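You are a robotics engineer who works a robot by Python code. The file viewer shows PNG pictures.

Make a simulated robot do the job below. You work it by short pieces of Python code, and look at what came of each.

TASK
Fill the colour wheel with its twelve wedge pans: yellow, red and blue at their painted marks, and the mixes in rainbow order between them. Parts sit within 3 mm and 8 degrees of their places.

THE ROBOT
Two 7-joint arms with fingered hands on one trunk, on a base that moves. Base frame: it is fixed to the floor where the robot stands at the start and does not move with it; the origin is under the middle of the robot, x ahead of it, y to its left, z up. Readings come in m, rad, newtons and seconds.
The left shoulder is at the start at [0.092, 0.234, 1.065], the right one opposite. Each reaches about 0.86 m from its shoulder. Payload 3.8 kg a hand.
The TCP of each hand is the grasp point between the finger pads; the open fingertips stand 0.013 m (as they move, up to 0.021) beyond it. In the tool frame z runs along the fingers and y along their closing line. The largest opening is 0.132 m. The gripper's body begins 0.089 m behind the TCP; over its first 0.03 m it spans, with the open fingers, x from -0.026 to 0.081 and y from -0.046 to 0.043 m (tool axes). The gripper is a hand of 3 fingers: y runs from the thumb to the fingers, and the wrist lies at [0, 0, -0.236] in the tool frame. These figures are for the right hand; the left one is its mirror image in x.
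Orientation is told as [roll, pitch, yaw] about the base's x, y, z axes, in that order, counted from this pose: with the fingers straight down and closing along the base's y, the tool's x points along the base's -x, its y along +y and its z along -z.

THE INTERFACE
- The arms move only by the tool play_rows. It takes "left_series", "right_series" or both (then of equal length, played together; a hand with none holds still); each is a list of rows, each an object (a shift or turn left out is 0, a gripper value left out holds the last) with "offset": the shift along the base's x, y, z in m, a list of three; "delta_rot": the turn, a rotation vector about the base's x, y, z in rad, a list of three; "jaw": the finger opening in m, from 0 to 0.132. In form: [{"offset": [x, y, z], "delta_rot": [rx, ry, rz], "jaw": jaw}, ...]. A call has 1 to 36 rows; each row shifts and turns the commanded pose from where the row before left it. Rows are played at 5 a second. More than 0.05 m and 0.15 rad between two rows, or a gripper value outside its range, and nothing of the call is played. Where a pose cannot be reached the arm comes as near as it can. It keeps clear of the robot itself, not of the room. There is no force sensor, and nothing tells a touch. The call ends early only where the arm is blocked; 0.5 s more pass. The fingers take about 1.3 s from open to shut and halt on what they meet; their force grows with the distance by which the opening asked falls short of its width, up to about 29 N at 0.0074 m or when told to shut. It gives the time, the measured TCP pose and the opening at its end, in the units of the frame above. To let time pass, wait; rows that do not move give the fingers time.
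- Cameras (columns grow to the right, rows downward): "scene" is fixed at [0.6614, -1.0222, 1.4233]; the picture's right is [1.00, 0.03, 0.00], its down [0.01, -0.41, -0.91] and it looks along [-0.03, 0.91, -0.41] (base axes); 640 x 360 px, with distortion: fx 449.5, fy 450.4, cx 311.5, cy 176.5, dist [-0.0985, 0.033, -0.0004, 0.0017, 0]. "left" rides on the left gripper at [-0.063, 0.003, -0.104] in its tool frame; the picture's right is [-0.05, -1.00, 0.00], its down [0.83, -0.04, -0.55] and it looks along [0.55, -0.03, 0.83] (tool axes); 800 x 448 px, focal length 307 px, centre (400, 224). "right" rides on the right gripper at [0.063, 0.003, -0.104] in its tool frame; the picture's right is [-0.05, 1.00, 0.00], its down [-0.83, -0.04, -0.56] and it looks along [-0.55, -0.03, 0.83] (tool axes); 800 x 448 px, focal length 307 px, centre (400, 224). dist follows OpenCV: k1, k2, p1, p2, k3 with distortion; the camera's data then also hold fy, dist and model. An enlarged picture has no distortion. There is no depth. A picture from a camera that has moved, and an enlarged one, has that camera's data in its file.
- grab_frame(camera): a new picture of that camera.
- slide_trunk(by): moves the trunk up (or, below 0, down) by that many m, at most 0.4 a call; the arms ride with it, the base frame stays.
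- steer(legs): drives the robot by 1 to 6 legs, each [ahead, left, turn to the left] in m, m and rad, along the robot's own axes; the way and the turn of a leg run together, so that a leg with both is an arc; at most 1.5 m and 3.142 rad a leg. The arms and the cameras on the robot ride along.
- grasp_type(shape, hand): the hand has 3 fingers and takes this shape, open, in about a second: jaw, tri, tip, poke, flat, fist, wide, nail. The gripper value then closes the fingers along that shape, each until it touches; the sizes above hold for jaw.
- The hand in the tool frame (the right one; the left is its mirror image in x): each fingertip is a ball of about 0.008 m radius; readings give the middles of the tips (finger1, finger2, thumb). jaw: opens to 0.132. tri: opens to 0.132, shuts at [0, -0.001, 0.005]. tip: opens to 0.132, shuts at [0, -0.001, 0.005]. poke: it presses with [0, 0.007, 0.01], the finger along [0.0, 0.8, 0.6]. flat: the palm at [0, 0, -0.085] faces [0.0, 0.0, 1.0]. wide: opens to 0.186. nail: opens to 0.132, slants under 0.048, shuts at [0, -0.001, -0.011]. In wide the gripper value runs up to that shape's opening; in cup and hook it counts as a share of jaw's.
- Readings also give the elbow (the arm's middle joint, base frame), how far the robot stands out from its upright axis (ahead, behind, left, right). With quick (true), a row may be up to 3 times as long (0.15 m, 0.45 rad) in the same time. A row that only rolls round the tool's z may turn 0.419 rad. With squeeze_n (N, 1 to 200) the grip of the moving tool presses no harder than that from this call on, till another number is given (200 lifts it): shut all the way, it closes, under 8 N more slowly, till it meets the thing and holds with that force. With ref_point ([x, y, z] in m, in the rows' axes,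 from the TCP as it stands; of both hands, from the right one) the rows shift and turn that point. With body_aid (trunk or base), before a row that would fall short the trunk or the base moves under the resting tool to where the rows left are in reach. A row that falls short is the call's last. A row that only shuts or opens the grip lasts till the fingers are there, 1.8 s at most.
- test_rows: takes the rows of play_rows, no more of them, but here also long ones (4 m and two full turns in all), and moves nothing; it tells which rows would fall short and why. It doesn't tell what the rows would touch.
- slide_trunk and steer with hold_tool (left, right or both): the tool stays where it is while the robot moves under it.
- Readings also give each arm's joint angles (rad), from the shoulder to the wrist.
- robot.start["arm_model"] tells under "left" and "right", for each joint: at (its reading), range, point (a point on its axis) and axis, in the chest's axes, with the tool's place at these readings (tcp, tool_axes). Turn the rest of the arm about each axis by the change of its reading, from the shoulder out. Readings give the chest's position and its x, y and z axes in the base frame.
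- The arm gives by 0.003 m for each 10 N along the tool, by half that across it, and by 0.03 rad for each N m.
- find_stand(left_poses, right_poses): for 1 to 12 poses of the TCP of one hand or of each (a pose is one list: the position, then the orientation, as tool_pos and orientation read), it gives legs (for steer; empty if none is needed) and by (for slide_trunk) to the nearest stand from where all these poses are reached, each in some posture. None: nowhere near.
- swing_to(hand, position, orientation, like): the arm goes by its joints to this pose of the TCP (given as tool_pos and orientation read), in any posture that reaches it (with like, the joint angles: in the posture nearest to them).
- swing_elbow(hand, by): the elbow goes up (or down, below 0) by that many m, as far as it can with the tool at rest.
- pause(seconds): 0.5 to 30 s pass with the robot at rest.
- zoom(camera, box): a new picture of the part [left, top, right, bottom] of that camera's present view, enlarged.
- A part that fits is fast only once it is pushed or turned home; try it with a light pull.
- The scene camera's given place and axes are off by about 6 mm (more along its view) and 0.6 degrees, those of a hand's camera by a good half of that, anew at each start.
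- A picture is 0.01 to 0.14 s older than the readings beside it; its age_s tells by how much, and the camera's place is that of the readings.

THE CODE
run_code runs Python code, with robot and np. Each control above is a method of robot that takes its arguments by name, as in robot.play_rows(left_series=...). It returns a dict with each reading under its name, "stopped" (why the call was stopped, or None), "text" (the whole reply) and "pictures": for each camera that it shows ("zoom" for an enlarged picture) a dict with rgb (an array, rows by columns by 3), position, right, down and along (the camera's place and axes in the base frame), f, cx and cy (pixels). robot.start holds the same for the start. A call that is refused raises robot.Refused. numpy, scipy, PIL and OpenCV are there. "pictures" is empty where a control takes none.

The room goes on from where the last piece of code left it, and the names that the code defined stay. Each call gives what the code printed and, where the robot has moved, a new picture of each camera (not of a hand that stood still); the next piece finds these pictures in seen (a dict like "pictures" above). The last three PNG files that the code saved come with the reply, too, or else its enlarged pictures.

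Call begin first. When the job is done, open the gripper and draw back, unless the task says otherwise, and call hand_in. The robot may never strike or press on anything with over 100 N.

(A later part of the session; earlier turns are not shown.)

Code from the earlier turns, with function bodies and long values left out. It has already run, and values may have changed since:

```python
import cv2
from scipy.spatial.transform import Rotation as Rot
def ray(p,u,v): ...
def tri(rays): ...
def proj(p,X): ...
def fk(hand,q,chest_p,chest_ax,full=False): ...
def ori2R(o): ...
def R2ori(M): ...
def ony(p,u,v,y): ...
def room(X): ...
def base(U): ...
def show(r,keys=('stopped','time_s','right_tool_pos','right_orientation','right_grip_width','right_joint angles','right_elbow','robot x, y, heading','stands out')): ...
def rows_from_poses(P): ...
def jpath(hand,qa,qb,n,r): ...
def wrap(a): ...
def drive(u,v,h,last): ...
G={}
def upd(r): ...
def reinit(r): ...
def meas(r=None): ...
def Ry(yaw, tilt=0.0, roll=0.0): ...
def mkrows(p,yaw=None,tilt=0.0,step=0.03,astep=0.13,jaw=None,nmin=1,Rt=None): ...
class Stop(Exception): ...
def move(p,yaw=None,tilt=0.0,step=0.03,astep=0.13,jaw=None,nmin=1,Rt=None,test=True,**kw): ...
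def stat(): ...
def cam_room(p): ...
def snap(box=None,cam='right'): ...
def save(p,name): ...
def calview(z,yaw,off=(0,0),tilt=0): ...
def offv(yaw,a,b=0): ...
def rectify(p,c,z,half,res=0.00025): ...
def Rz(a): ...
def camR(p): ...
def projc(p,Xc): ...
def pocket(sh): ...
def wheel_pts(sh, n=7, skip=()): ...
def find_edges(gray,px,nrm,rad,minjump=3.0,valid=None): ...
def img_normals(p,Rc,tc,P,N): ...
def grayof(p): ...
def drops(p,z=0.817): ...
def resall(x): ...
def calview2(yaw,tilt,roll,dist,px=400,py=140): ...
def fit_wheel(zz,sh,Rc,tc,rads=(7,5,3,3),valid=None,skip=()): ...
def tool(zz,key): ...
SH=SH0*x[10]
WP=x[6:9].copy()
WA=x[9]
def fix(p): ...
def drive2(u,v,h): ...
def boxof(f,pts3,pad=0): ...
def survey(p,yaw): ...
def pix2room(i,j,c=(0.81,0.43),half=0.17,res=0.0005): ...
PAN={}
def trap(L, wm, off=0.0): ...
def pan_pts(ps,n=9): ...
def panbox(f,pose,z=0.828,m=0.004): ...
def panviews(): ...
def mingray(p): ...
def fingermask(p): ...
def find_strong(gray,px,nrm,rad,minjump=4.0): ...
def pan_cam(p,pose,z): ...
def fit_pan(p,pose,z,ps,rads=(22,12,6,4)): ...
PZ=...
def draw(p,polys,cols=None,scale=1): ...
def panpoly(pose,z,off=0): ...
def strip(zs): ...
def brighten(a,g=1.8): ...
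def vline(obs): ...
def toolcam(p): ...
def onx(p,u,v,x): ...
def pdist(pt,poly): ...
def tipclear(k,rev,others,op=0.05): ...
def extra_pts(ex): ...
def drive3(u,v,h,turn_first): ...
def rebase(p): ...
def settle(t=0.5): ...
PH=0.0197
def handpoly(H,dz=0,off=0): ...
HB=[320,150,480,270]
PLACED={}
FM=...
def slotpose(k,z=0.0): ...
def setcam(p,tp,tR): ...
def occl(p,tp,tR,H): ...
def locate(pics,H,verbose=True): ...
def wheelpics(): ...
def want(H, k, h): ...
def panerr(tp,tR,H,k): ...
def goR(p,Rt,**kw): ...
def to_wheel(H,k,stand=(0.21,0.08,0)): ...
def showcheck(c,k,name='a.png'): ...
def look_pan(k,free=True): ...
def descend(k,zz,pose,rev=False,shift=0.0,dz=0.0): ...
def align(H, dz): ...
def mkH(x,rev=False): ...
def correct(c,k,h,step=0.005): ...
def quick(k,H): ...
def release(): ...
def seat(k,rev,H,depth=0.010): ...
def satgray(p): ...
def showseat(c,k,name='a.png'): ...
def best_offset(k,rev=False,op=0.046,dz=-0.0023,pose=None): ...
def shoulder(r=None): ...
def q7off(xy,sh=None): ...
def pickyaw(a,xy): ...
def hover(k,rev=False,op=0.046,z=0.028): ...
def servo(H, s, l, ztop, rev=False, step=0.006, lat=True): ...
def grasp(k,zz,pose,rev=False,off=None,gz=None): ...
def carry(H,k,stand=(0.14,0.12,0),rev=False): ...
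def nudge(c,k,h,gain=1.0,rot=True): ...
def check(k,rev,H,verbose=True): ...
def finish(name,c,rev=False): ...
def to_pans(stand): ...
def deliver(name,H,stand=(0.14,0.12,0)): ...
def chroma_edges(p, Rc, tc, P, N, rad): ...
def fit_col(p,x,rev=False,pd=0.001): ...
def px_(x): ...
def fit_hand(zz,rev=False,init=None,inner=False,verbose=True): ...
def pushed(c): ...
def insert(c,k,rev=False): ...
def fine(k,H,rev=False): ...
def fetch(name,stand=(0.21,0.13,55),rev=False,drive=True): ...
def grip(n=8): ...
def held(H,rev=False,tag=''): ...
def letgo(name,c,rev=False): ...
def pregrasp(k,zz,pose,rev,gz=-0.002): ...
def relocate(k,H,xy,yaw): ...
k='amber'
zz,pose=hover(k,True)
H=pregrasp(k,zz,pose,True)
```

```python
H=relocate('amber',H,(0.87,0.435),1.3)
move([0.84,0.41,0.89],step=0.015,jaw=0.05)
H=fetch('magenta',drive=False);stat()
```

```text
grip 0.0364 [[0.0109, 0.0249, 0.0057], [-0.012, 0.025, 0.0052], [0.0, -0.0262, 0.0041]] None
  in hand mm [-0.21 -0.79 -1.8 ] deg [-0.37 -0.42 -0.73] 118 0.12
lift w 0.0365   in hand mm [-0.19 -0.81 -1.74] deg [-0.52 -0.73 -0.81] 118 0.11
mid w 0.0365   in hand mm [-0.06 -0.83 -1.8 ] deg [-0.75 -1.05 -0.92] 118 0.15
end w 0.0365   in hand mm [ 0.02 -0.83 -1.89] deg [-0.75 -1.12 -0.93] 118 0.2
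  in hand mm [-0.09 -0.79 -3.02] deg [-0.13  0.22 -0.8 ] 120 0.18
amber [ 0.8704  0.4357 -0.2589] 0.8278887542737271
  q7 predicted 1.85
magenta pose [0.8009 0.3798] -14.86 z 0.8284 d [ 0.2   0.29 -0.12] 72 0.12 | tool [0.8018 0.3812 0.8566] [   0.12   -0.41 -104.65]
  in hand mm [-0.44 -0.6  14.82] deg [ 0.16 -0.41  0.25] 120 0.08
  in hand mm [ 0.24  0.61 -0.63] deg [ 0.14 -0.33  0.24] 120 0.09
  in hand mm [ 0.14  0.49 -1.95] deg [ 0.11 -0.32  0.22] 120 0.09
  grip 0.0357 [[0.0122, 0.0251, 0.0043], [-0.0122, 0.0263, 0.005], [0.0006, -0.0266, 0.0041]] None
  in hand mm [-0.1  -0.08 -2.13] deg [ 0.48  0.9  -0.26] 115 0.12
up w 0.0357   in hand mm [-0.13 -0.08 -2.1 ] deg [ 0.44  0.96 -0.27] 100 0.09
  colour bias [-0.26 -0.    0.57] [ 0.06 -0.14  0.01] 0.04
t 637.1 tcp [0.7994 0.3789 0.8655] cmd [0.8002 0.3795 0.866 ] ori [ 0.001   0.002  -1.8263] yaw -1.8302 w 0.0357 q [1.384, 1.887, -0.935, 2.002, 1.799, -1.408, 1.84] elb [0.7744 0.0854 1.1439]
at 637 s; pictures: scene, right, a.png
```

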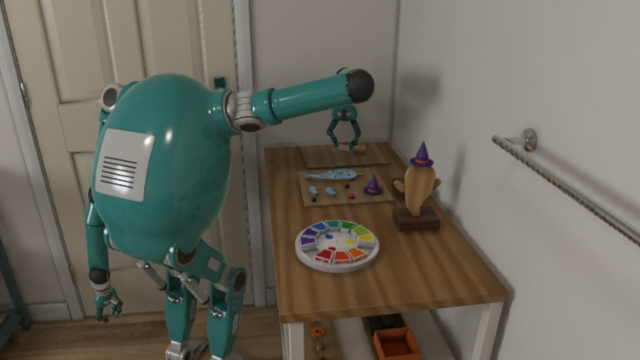

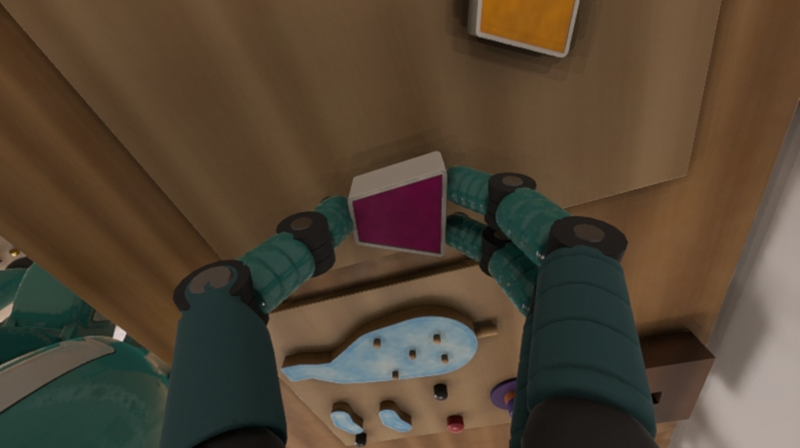

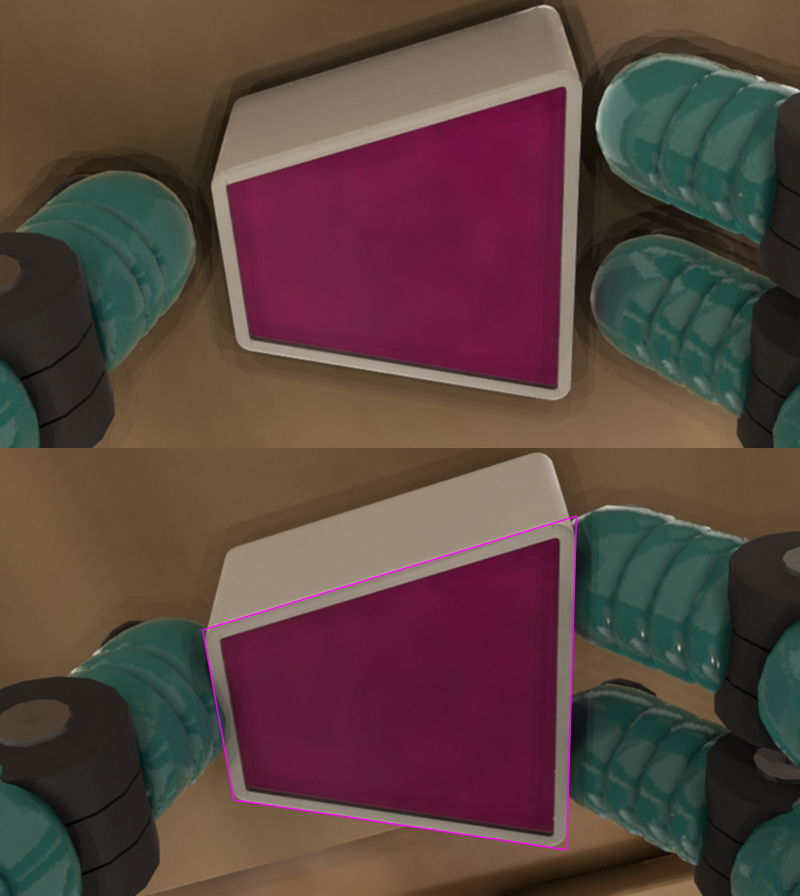

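```python
def wheelpics():
    return [fix(snap(b)) for b in([20,0,420,224],[290,60,560,211],[250,170,560,344],[100,140,330,269])]
def showcheck(c,k,name='a.png'):
    ims=[]
    for (p,e,n,ok) in c['D']:
        q=setcam(p,c['tp'],c['tR']);im=draw(q,[pocket(SH)@Rz(WA+k*np.pi/6).T+WP,handpoly(c['H'],PH)@c['tR'].T+c['tp']],[(255,0,255),(0,255,255)])
        for a in e[ok]: cv2.circle(im,(int(round(a[0])),int(round(a[1]))),1,(0,255,0),-1)
        ims.append(cv2.resize(im,(800,448)))
    save(np.vstack([np.hstack(ims[:2]),np.hstack(ims[2:4])]),name)
c,ok=deliver('magenta',H,(0.16,0.08,0));showcheck(c,7)
```

```text
carry w 0.0357   in hand mm [-0.07 -0.11 -2.13] deg [ 0.54  1.05 -0.25] 100 0.07
  q7 predicted -2.69
t 654.2 tcp [ 0.6107 -0.2121  0.845 ] cmd [ 0.6128 -0.2132  0.8462] ori [ 0.005  -0.014   2.0437] yaw 2.0475 w 0.0359 q [1.396, 1.459, -0.764, 2.053, 1.621, -1.646, -2.676] elb [ 0.4144 -0.4368  1.0565]
  IN-HAND POSE CHANGED [0.36 0.07 0.03] [ 0.06 -0.84  0.21] 0.05
  vision-reading mm [ 0.14 -1.07  0.72] deg [-0.18  0.13  0.23] [82, 28, 15, 53] 0.39
  pan bottom vs pocket: radial 2.40 tang -0.86 height 12.58 mm tilt/yaw deg [-0.52  0.03 -0.21]
  pan bottom vs pocket: radial 0.65 tang -0.58 height 3.10 mm tilt/yaw deg [-0.25 -0.26 -0.27]
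  pan bottom vs pocket: radial 0.49 tang 1.11 height 1.50 mm tilt/yaw deg [-0.71  0.06 -0.1 ]
  pan bottom vs pocket: radial -0.30 tang -0.17 height 1.96 mm tilt/yaw deg [ 0.17 -0.54 -0.28]
  pan bottom vs pocket: radial -0.09 tang 0.18 height -0.82 mm tilt/yaw deg [-0.33 -0.23 -0.09]
  pan bottom vs pocket: radial 0.55 tang 0.33 height -3.51 mm tilt/yaw deg [-0.37 -0.22 -0.08]
  vision-reading mm [ 0.66 -0.36  0.17] deg [-0.02  0.15  0.36] [72, 22, 24, 53] 0.28
  in hand (colour) [ 0.27 -0.23  3.4 ] [ 0.52  0.26 -0.78] 0.05 60
  pan bottom vs pocket: radial 0.29 tang 0.48 height -9.23 mm tilt/yaw deg [-0.18 -0.15  0.61]
SEATED magenta
at 664 s; pictures: scene, right, left, b.png, a.png
```

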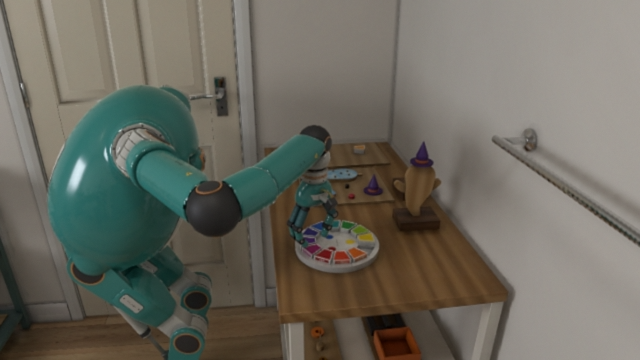

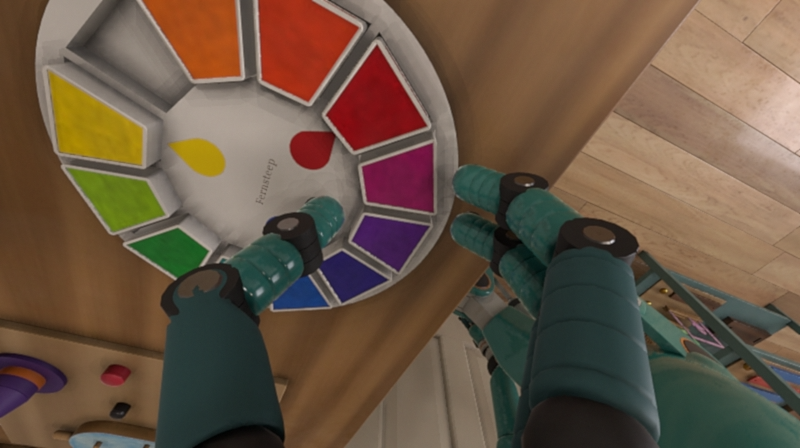

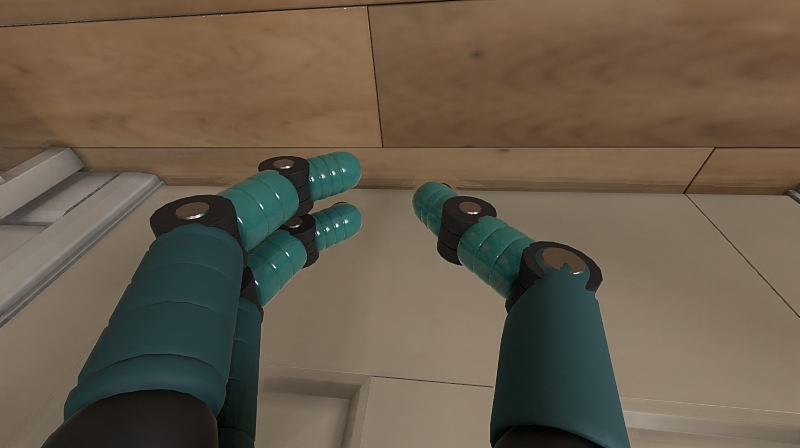

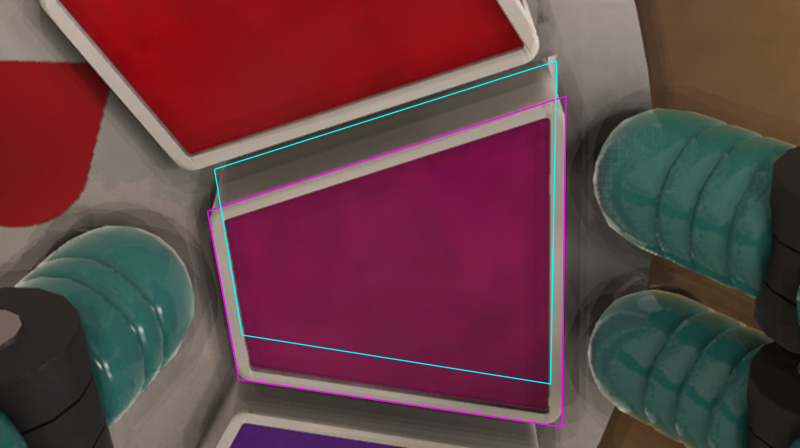

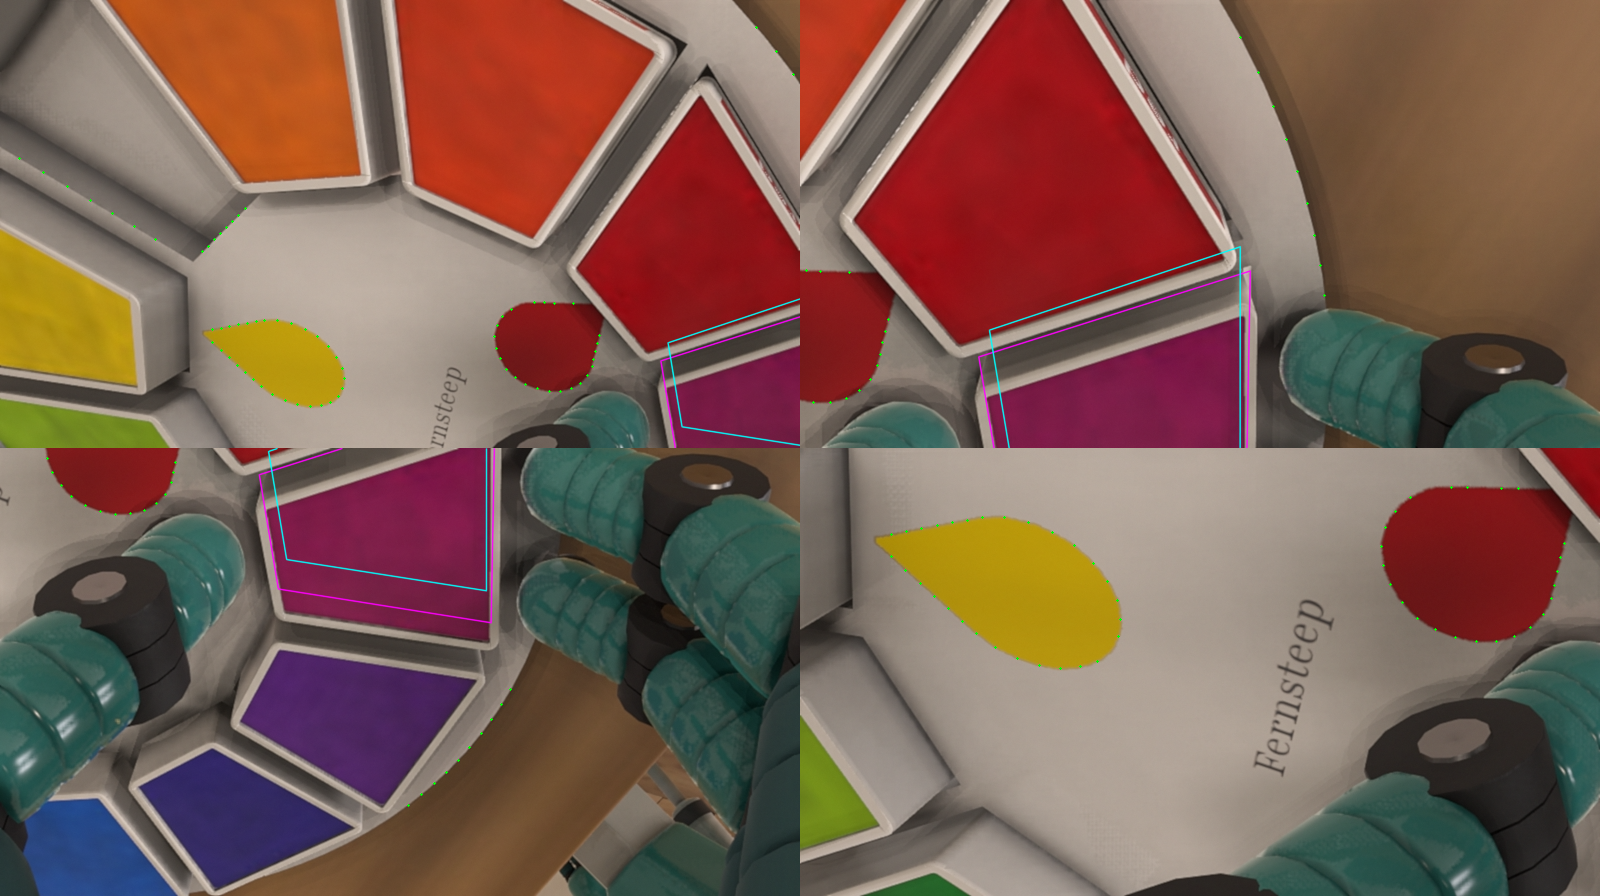

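```python
move([G['p'][0],G['p'][1],0.90],step=0.015)
r=upd(robot.swing_elbow(hand='right',by=0.04));print(r['stopped']);stat()
H=fetch('amber',(0.21,0.15,55));stat()
k=11;carry(H,k);c=fine(k,H);showcheck(c,k,'b.png')
```

```text
None
t 665.8 tcp [ 0.6125 -0.2142  0.9   ] cmd [ 0.6158 -0.2121  0.9   ] ori [0.     0.     2.0447] yaw 2.0475 w 0.0456 q [1.768, 1.555, -1.072, 2.04, 1.772, -1.613, -2.691] elb [ 0.4104 -0.4332  1.1189]
  q7 predicted 1.57
amber pose [0.8718 0.4352] -14.89 z 0.8289 d [ 1.46 -0.48 -0.05] 71 0.13 | tool [0.8715 0.4348 0.8545] [  -0.02   -0.2  -104.9 ]
  in hand mm [ 0.28  0.17 16.19] deg [ 0.12 -0.15  0.03] 118 0.14
  in hand mm [-1.    0.15 -1.39] deg [ 0.05 -0.05  0.03] 118 0.13
  grip 0.0363 [[0.0123, 0.0251, 0.0048], [-0.0118, 0.026, 0.005], [-0.0004, -0.0262, 0.0035]] None
  in hand mm [-1.07 -0.18 -2.03] deg [ 0.74  0.27 -0.57] 114 0.14
up w 0.0363   in hand mm [-1.06 -0.19 -2.03] deg [ 0.76  0.3  -0.55] 114 0.14
  colour bias [-0.26 -0.01  0.58] [ 0.08 -0.07  0.06] 0.04
t 686.8 tcp [0.87   0.4347 0.8662] cmd [0.8721 0.4354 0.866 ] ori [-0.003  -0.001  -1.8313] yaw -1.8306 w 0.0363 q [1.894, 1.251, -1.319, 1.189, 1.693, -1.566, 1.58] elb [0.7661 0.1572 1.0981]
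carry w 0.0363   in hand mm [-0.97 -0.2  -2.11] deg [ 0.85  0.41 -0.55] 101 0.1
  q7 predicted 1.06
t 696.4 tcp [ 0.7395 -0.2176  0.846 ] cmd [ 0.738  -0.2176  0.8463] ori [ 0.013  -0.002  -2.1453] yaw -2.1462 w 0.0363 q [1.82, 1.279, -1.264, 1.374, 1.648, -1.534, 1.089] elb [ 0.4642 -0.3366  1.0921]
  vision-reading mm [-0.18  0.86 -0.07] deg [-0.12 -0.11  0.44] [51, 24, 17, 47] 0.19
  pan bottom vs pocket: radial 0.57 tang 1.71 height 12.77 mm tilt/yaw deg [-0.29 -0.3   0.3 ]
  pan bottom vs pocket: radial 0.51 tang -0.05 height 2.26 mm tilt/yaw deg [-0.19 -0.38  0.31]
  pan bottom vs pocket: radial 0.47 tang 0.06 height 2.31 mm tilt/yaw deg [-0.2  -0.35  0.32]
  pan bottom vs pocket: radial 0.49 tang 0.01 height 2.34 mm tilt/yaw deg [-0.19 -0.37  0.31]
  pan bottom vs pocket: radial 0.50 tang -0.01 height 2.30 mm tilt/yaw deg [-0.23 -0.35  0.31]
  pan bottom vs pocket: radial -0.80 tang 0.42 height 2.19 mm tilt/yaw deg [-0.21 -0.36  0.32]
  pan bottom vs pocket: radial -0.81 tang 0.45 height 2.23 mm tilt/yaw deg [-0.2  -0.37  0.32]
  pan bottom vs pocket: radial 0.52 tang 0.01 height 2.08 mm tilt/yaw deg [-0.2  -0.35  0.32]
at 703 s; pictures: scene, right, left, a.png, b.png
```

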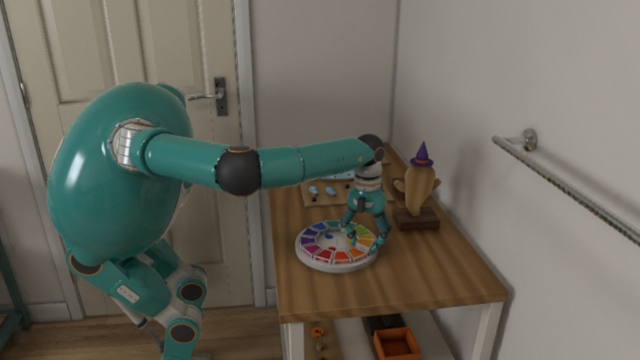

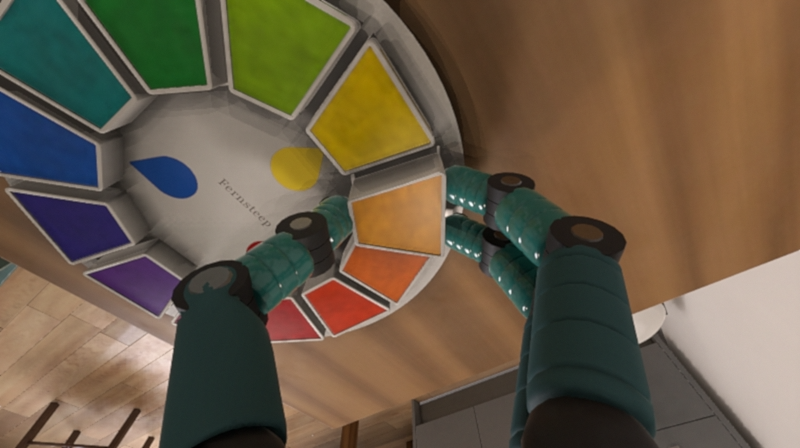

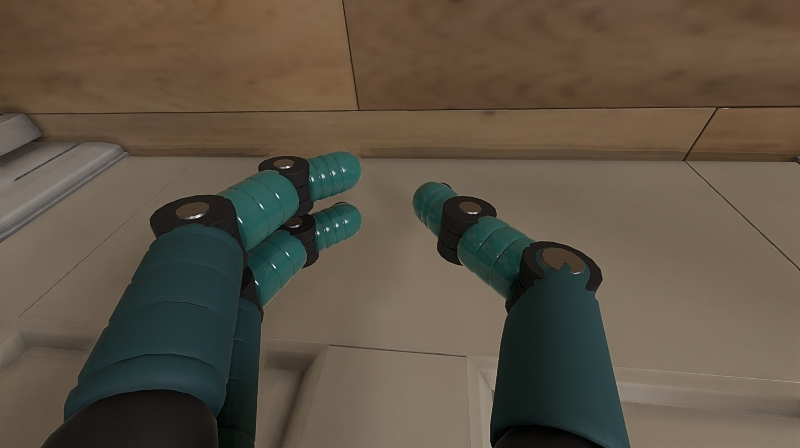

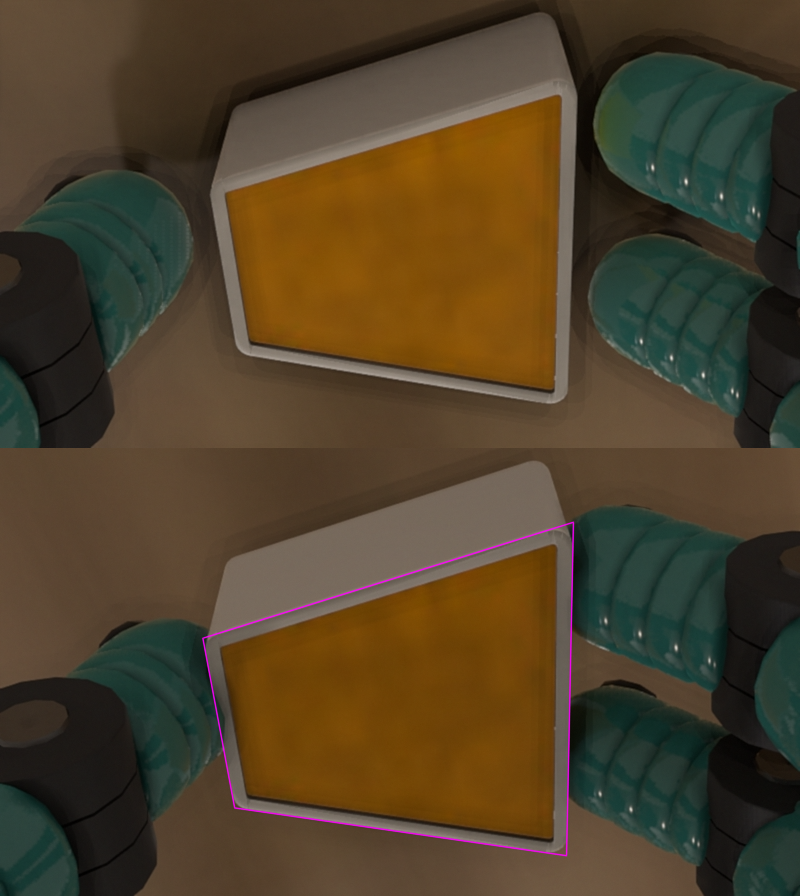

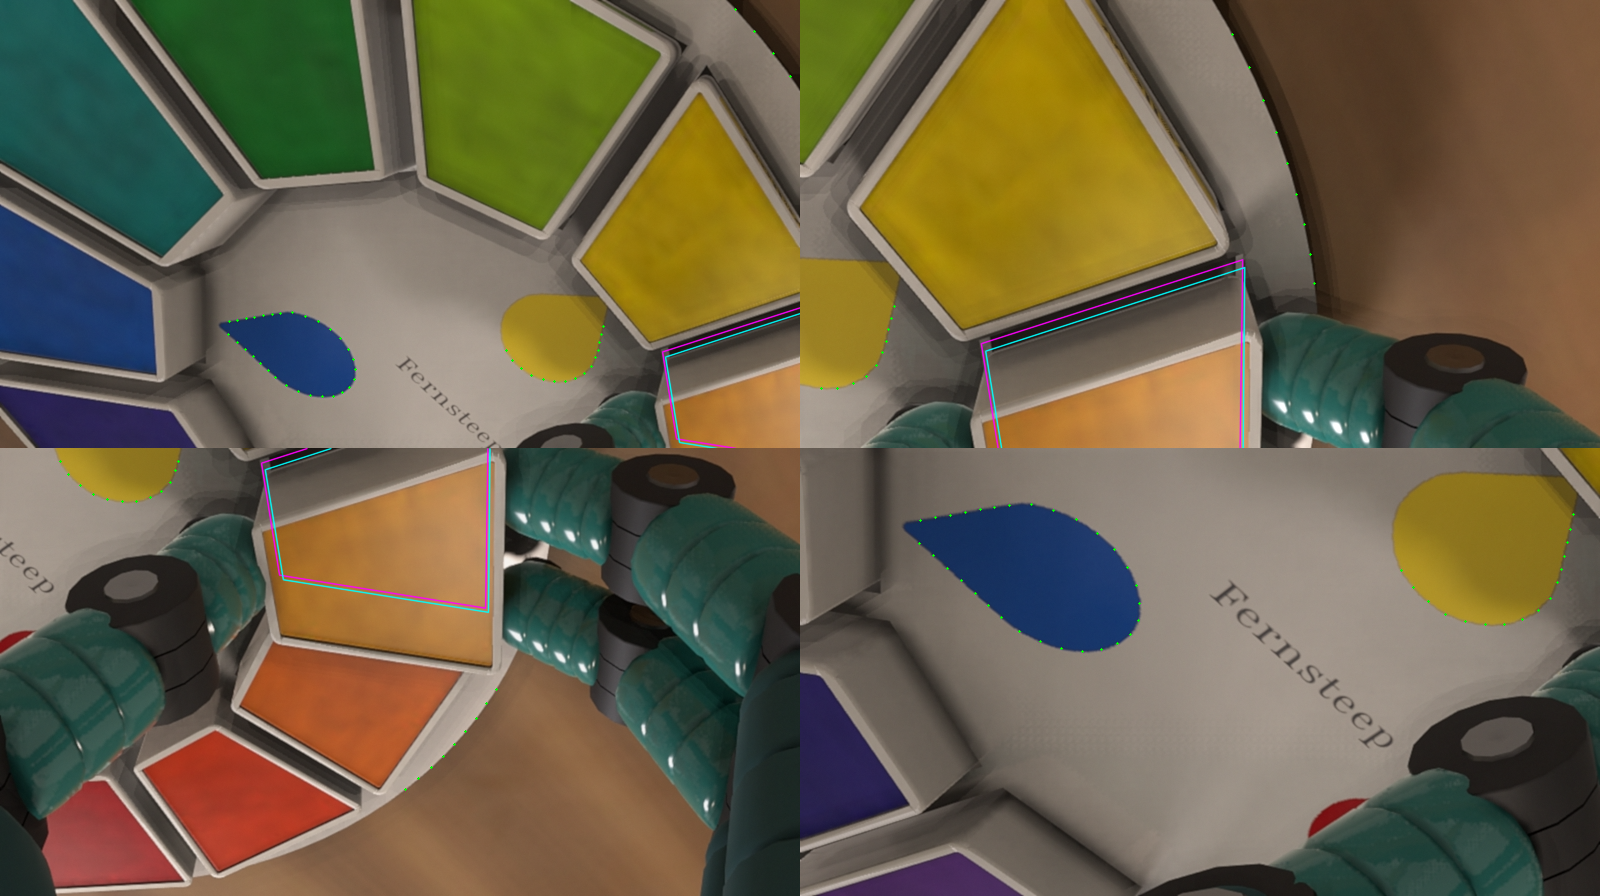

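```python
for i in range(6):
    c2=dict(c);c2['d']=c['d']-[0,0.0004,0]
    if np.abs(c2['d'][:2]).max()<0.00042+0.00003*i: break
    nudge(c2,11,0.002,gain=0.65,rot=False);c=check(11,False,c['H'],False)
c,ok=finish('amber',c)
```

```text
pan bottom vs pocket: radial 0.57 tang -0.02 height 2.09 mm tilt/yaw deg [-0.23 -0.35  0.32]
  IN-HAND POSE CHANGED [-0.02 -0.52  0.34] [-1.33  0.01 -0.04] 0.05
  pan bottom vs pocket: radial -0.06 tang 1.13 height 1.98 mm tilt/yaw deg [-0.24 -1.67  0.38]
  pan bottom vs pocket: radial 0.43 tang 0.12 height 1.84 mm tilt/yaw deg [-0.19 -1.79  0.35]
  pan bottom vs pocket: radial 0.03 tang -0.03 height -0.96 mm tilt/yaw deg [-0.21 -1.78  0.37]
  pan bottom vs pocket: radial -0.05 tang -0.04 height -3.43 mm tilt/yaw deg [-0.14 -1.72  0.4 ]
  vision-reading mm [ 0.05  0.62 -0.66] deg [-0.11 -0.22  0.46] [48, 20, 23, 45] 0.2
  in hand (colour) [-0.23 -0.54  3.39] [ 0.85 -0.36 -0.53] 0.05 60
  pan bottom vs pocket: radial -0.20 tang 0.20 height -8.75 mm tilt/yaw deg [-0.5  -0.06  0.43]
SEATED amber
at 712 s; pictures: scene, right, b.png
```

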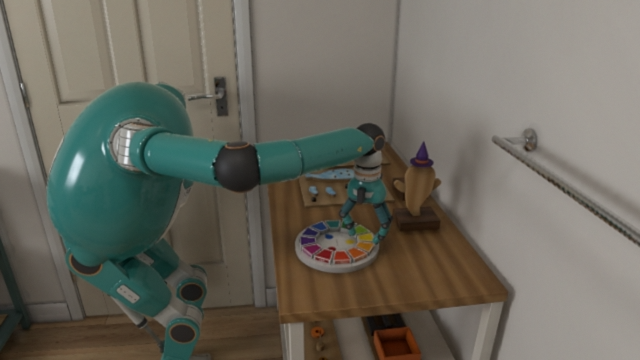

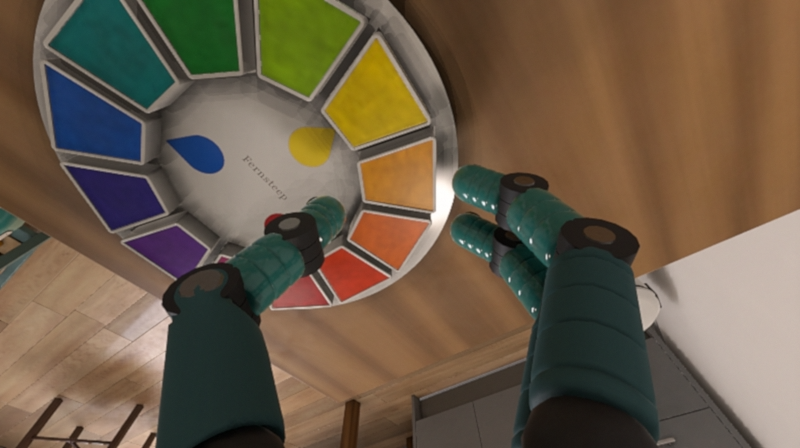

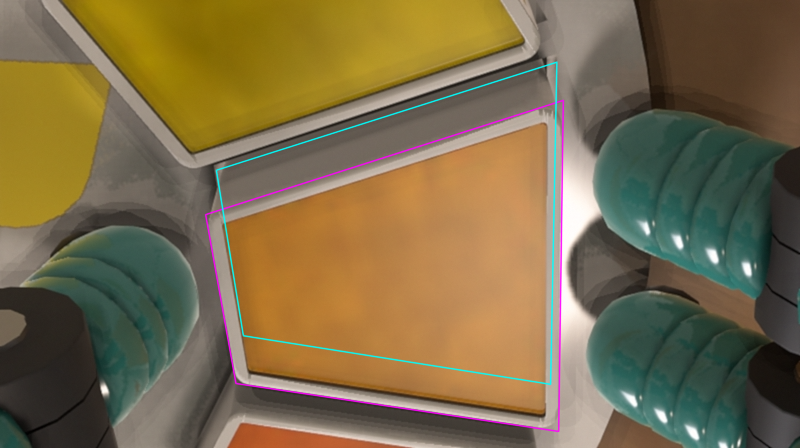

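```python
move([G['p'][0],G['p'][1],0.90],step=0.015)
move([0.645,-0.18,0.915],0.0,jaw=0.132);settle(1.0)
f=fix(snap());pics=[fix(snap(b)) for b in([230,20,570,210],[230,120,570,310])]
FM0=FM;FM=[];tp,tR,m,D=locate(pics,None);FM=FM0
for name,k in sorted(PLACED.items(),key=lambda a:a[1]):
    sp=slotpose(k);zz=snap(panbox(f,sp,z=WP[2]+0.0107,m=0.006));p=toolcam(zz)
    t=tR.T@(np.array([sp[0],sp[1],WP[2]+PH-0.009])-tp);Rp=tR.T@Rz(sp[2])
    x0=np.r_[t,Rot.from_matrix(Rp@mkH(np.zeros(6))['R'].T).as_rotvec()]
    x,m,n=fit_col(p,x0);print('%-8s'%name,k,round(m,2),end='');panerr(tp,tR,mkH(x),k)
save(rectify(setcam(snap([200,20,600,300]),tp,tR),WP[:2],WP[2]+0.0107,0.115,0.0003),'a.png')
save(snap([288,212,388,277],'scene'),'b.png')
```

```text
vision-reading mm [-0.13  0.21 -0.4 ] deg [ 0.04  0.07 -0.05] [134, 132] 0.1
yellow   0 0.03  pan bottom vs pocket: radial 0.24 tang 0.28 height -8.77 mm tilt/yaw deg [ 0.03 -0.22  0.26]
lime     1 0.03  pan bottom vs pocket: radial 0.28 tang -0.15 height -8.66 mm tilt/yaw deg [-0.07 -0.05 -0.57]
green    2 0.05  pan bottom vs pocket: radial -0.15 tang 0.51 height -8.55 mm tilt/yaw deg [-0.02  0.13  0.27]
teal     3 0.06  pan bottom vs pocket: radial 0.23 tang -0.20 height -8.92 mm tilt/yaw deg [ 0.03  0.1  -0.48]
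blue     4 0.04  pan bottom vs pocket: radial -0.03 tang -0.61 height -9.16 mm tilt/yaw deg [-0.15  0.11  0.14]
indigo   5 0.06  pan bottom vs pocket: radial -0.37 tang 0.06 height -9.54 mm tilt/yaw deg [ 0.6  -0.28 -0.21]
violet   6 0.08  pan bottom vs pocket: radial -0.36 tang 0.33 height -9.52 mm tilt/yaw deg [-0.04  0.83 -0.49]
magenta  7 0.04  pan bottom vs pocket: radial 0.05 tang 0.63 height -9.48 mm tilt/yaw deg [0.45 0.04 0.33]
red      8 0.04  pan bottom vs pocket: radial -0.34 tang 0.19 height -8.78 mm tilt/yaw deg [0.23 0.22 0.09]
verm     9 0.02  pan bottom vs pocket: radial -0.61 tang 0.09 height -8.02 mm tilt/yaw deg [ 0.02 -0.07 -0.12]
orange   10 0.03  pan bottom vs pocket: radial -0.60 tang 0.03 height -7.98 mm tilt/yaw deg [-0.09 -0.03 -0.29]
amber    11 0.03  pan bottom vs pocket: radial -0.19 tang -0.28 height -8.51 mm tilt/yaw deg [-0.03 -0.14  0.02]
at 718 s; pictures: scene, right, a.png, b.png
```

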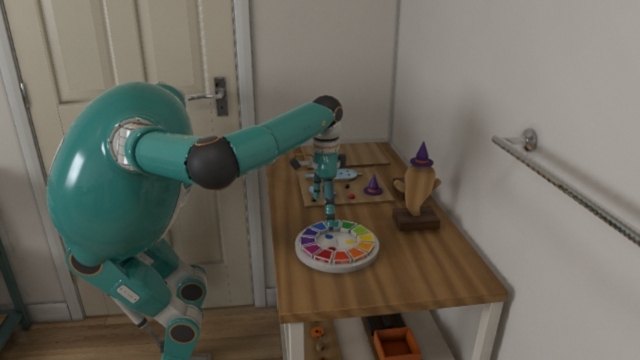

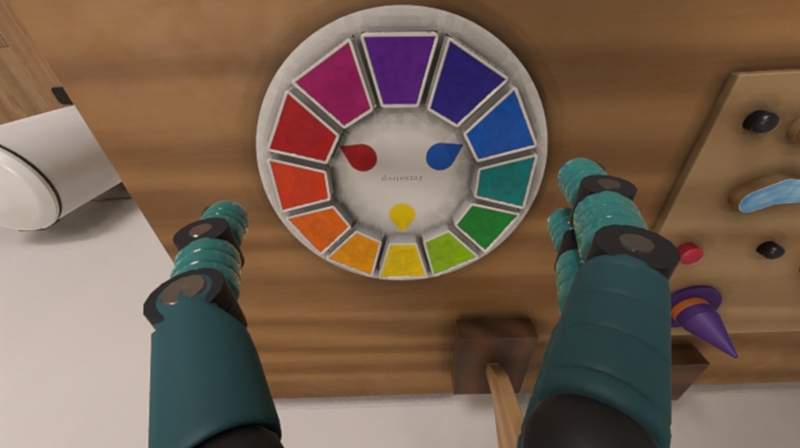

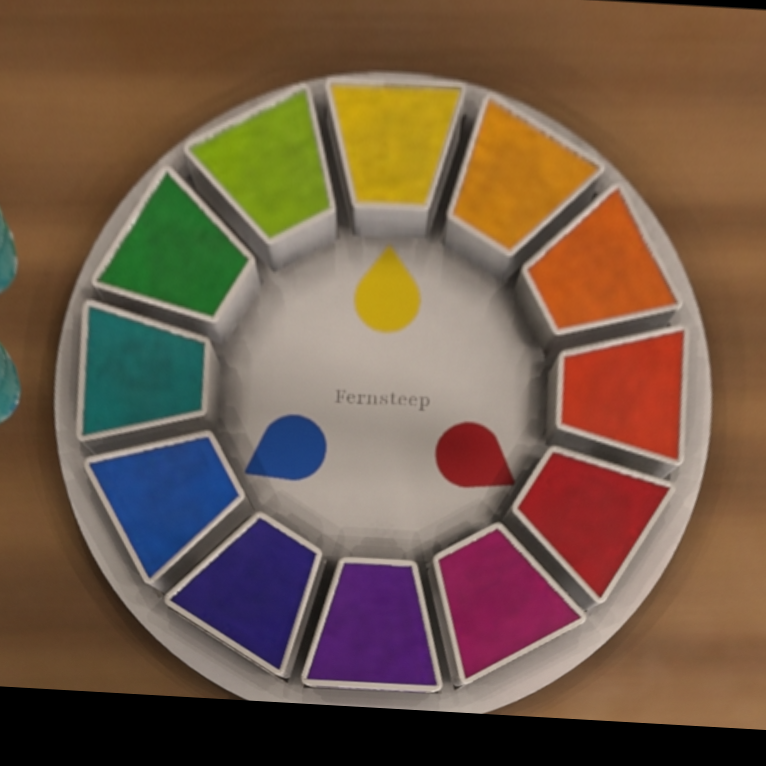

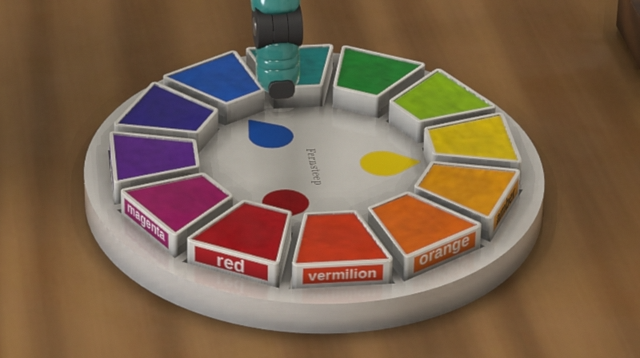

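```python
move([0.58,-0.16,1.0],0.0,step=0.02)
drive3(0.0,0.05,0,False);stat()
b=robot.grab_frame(camera='scene')['pictures']['scene']['rgb'];a=robot.start['pictures']['scene']['rgb']
save(cv2.resize(np.hstack([a[120:360,250:530],b[120:360,250:530]]),None,fx=2.5,fy=2.5,interpolation=cv2.INTER_CUBIC),'a.png')
save(snap([290,125,410,210],'scene'),'b.png')
```

```text
t 720.9 tcp [ 0.4479 -0.2344  1.0016] cmd [ 0.4479 -0.2344  1.0016] ori [-0.002  -0.004  -0.0003] yaw -0.0003 w 0.1312 q [1.995, 1.56, -1.023, 1.974, 1.939, -1.824, -0.614] elb [ 0.2598 -0.4498  1.1522]
at 721 s; pictures: scene, right, left, a.png, b.png
```

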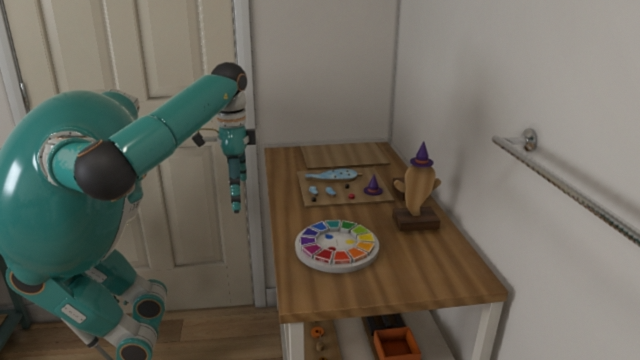

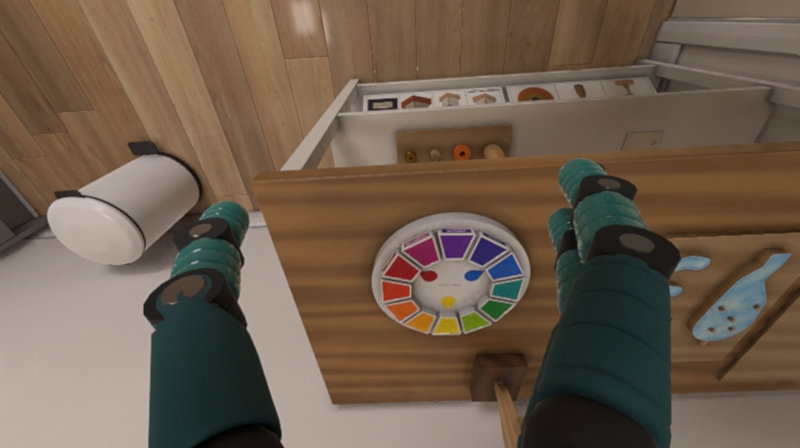

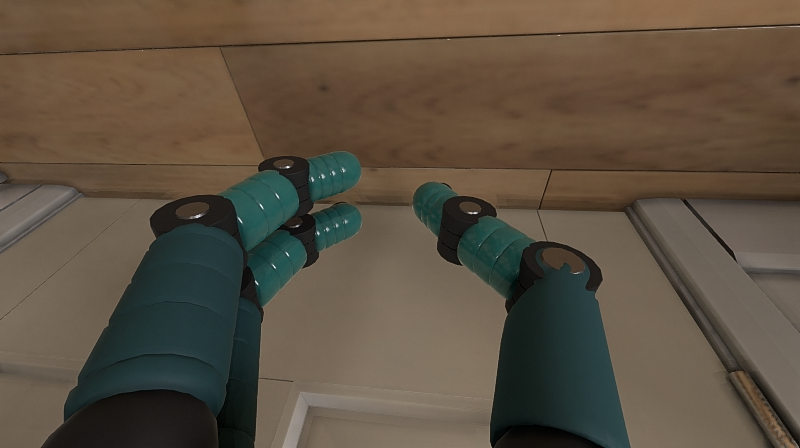

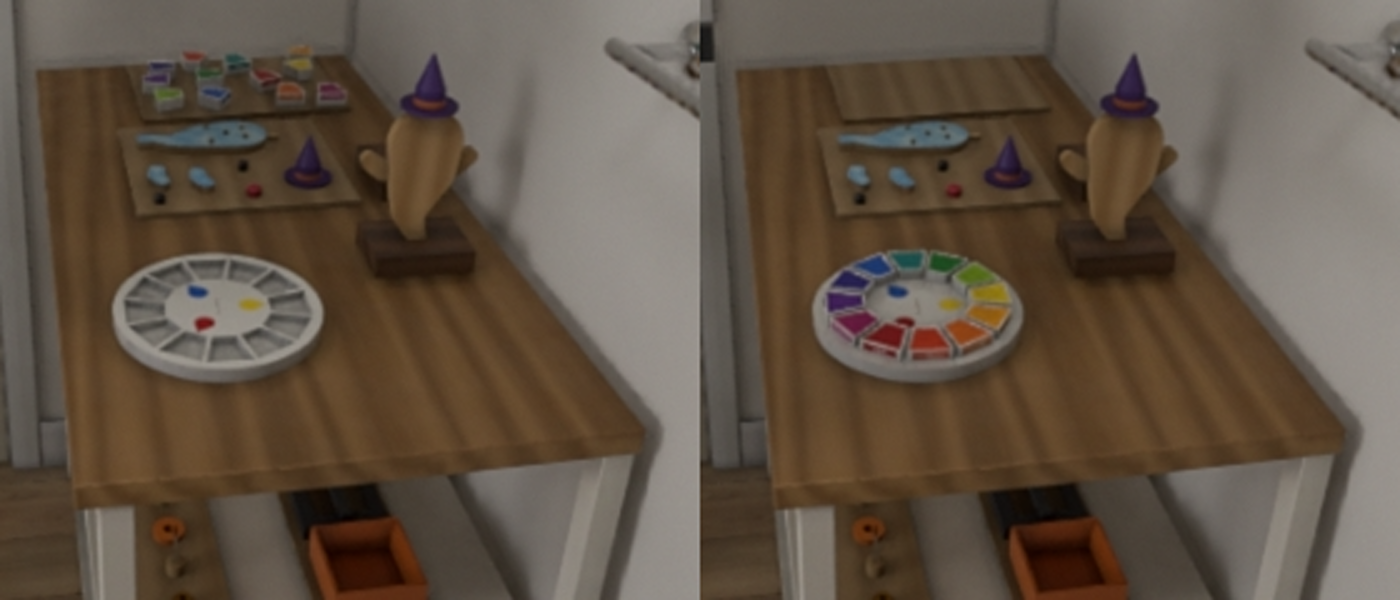

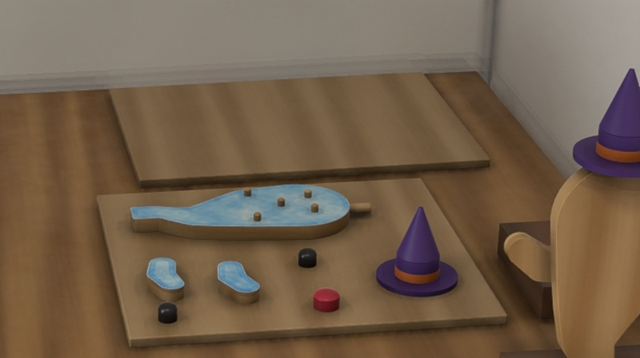

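```python
r=robot.play_rows(left_series=[{'jaw':0.11},{},{}]);print(r['stopped'],r['left_grip_width'],r['right_grip_width'])
save(snap([288,212,388,277],'scene'),'b.png')
```

```text
None 0.1088 0.1312
at 723 s; pictures: scene, left, b.png
```

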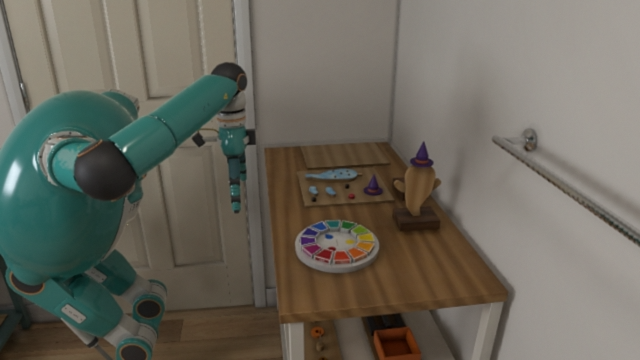

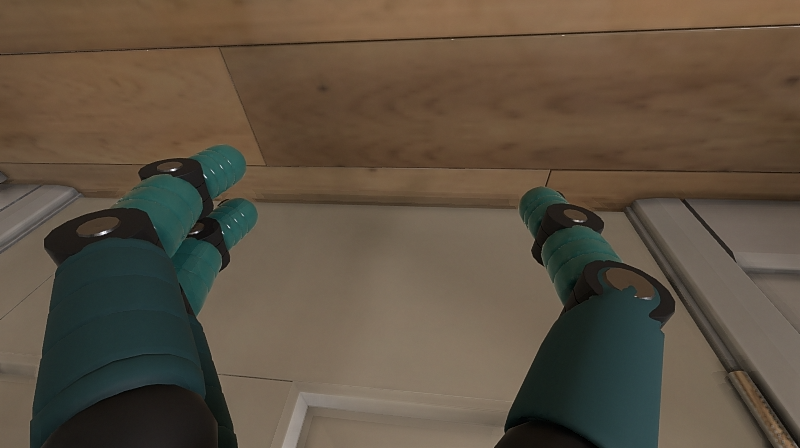

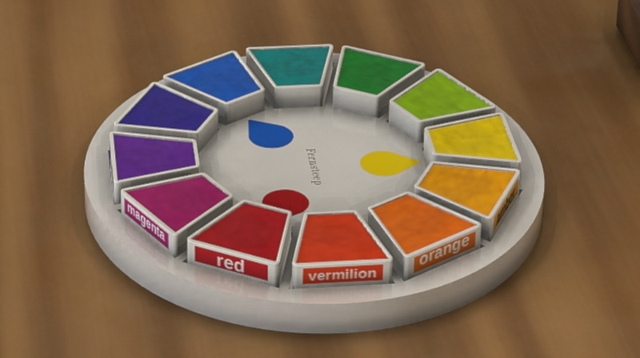

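Request:
hand_in()

```text
Handed in.
```

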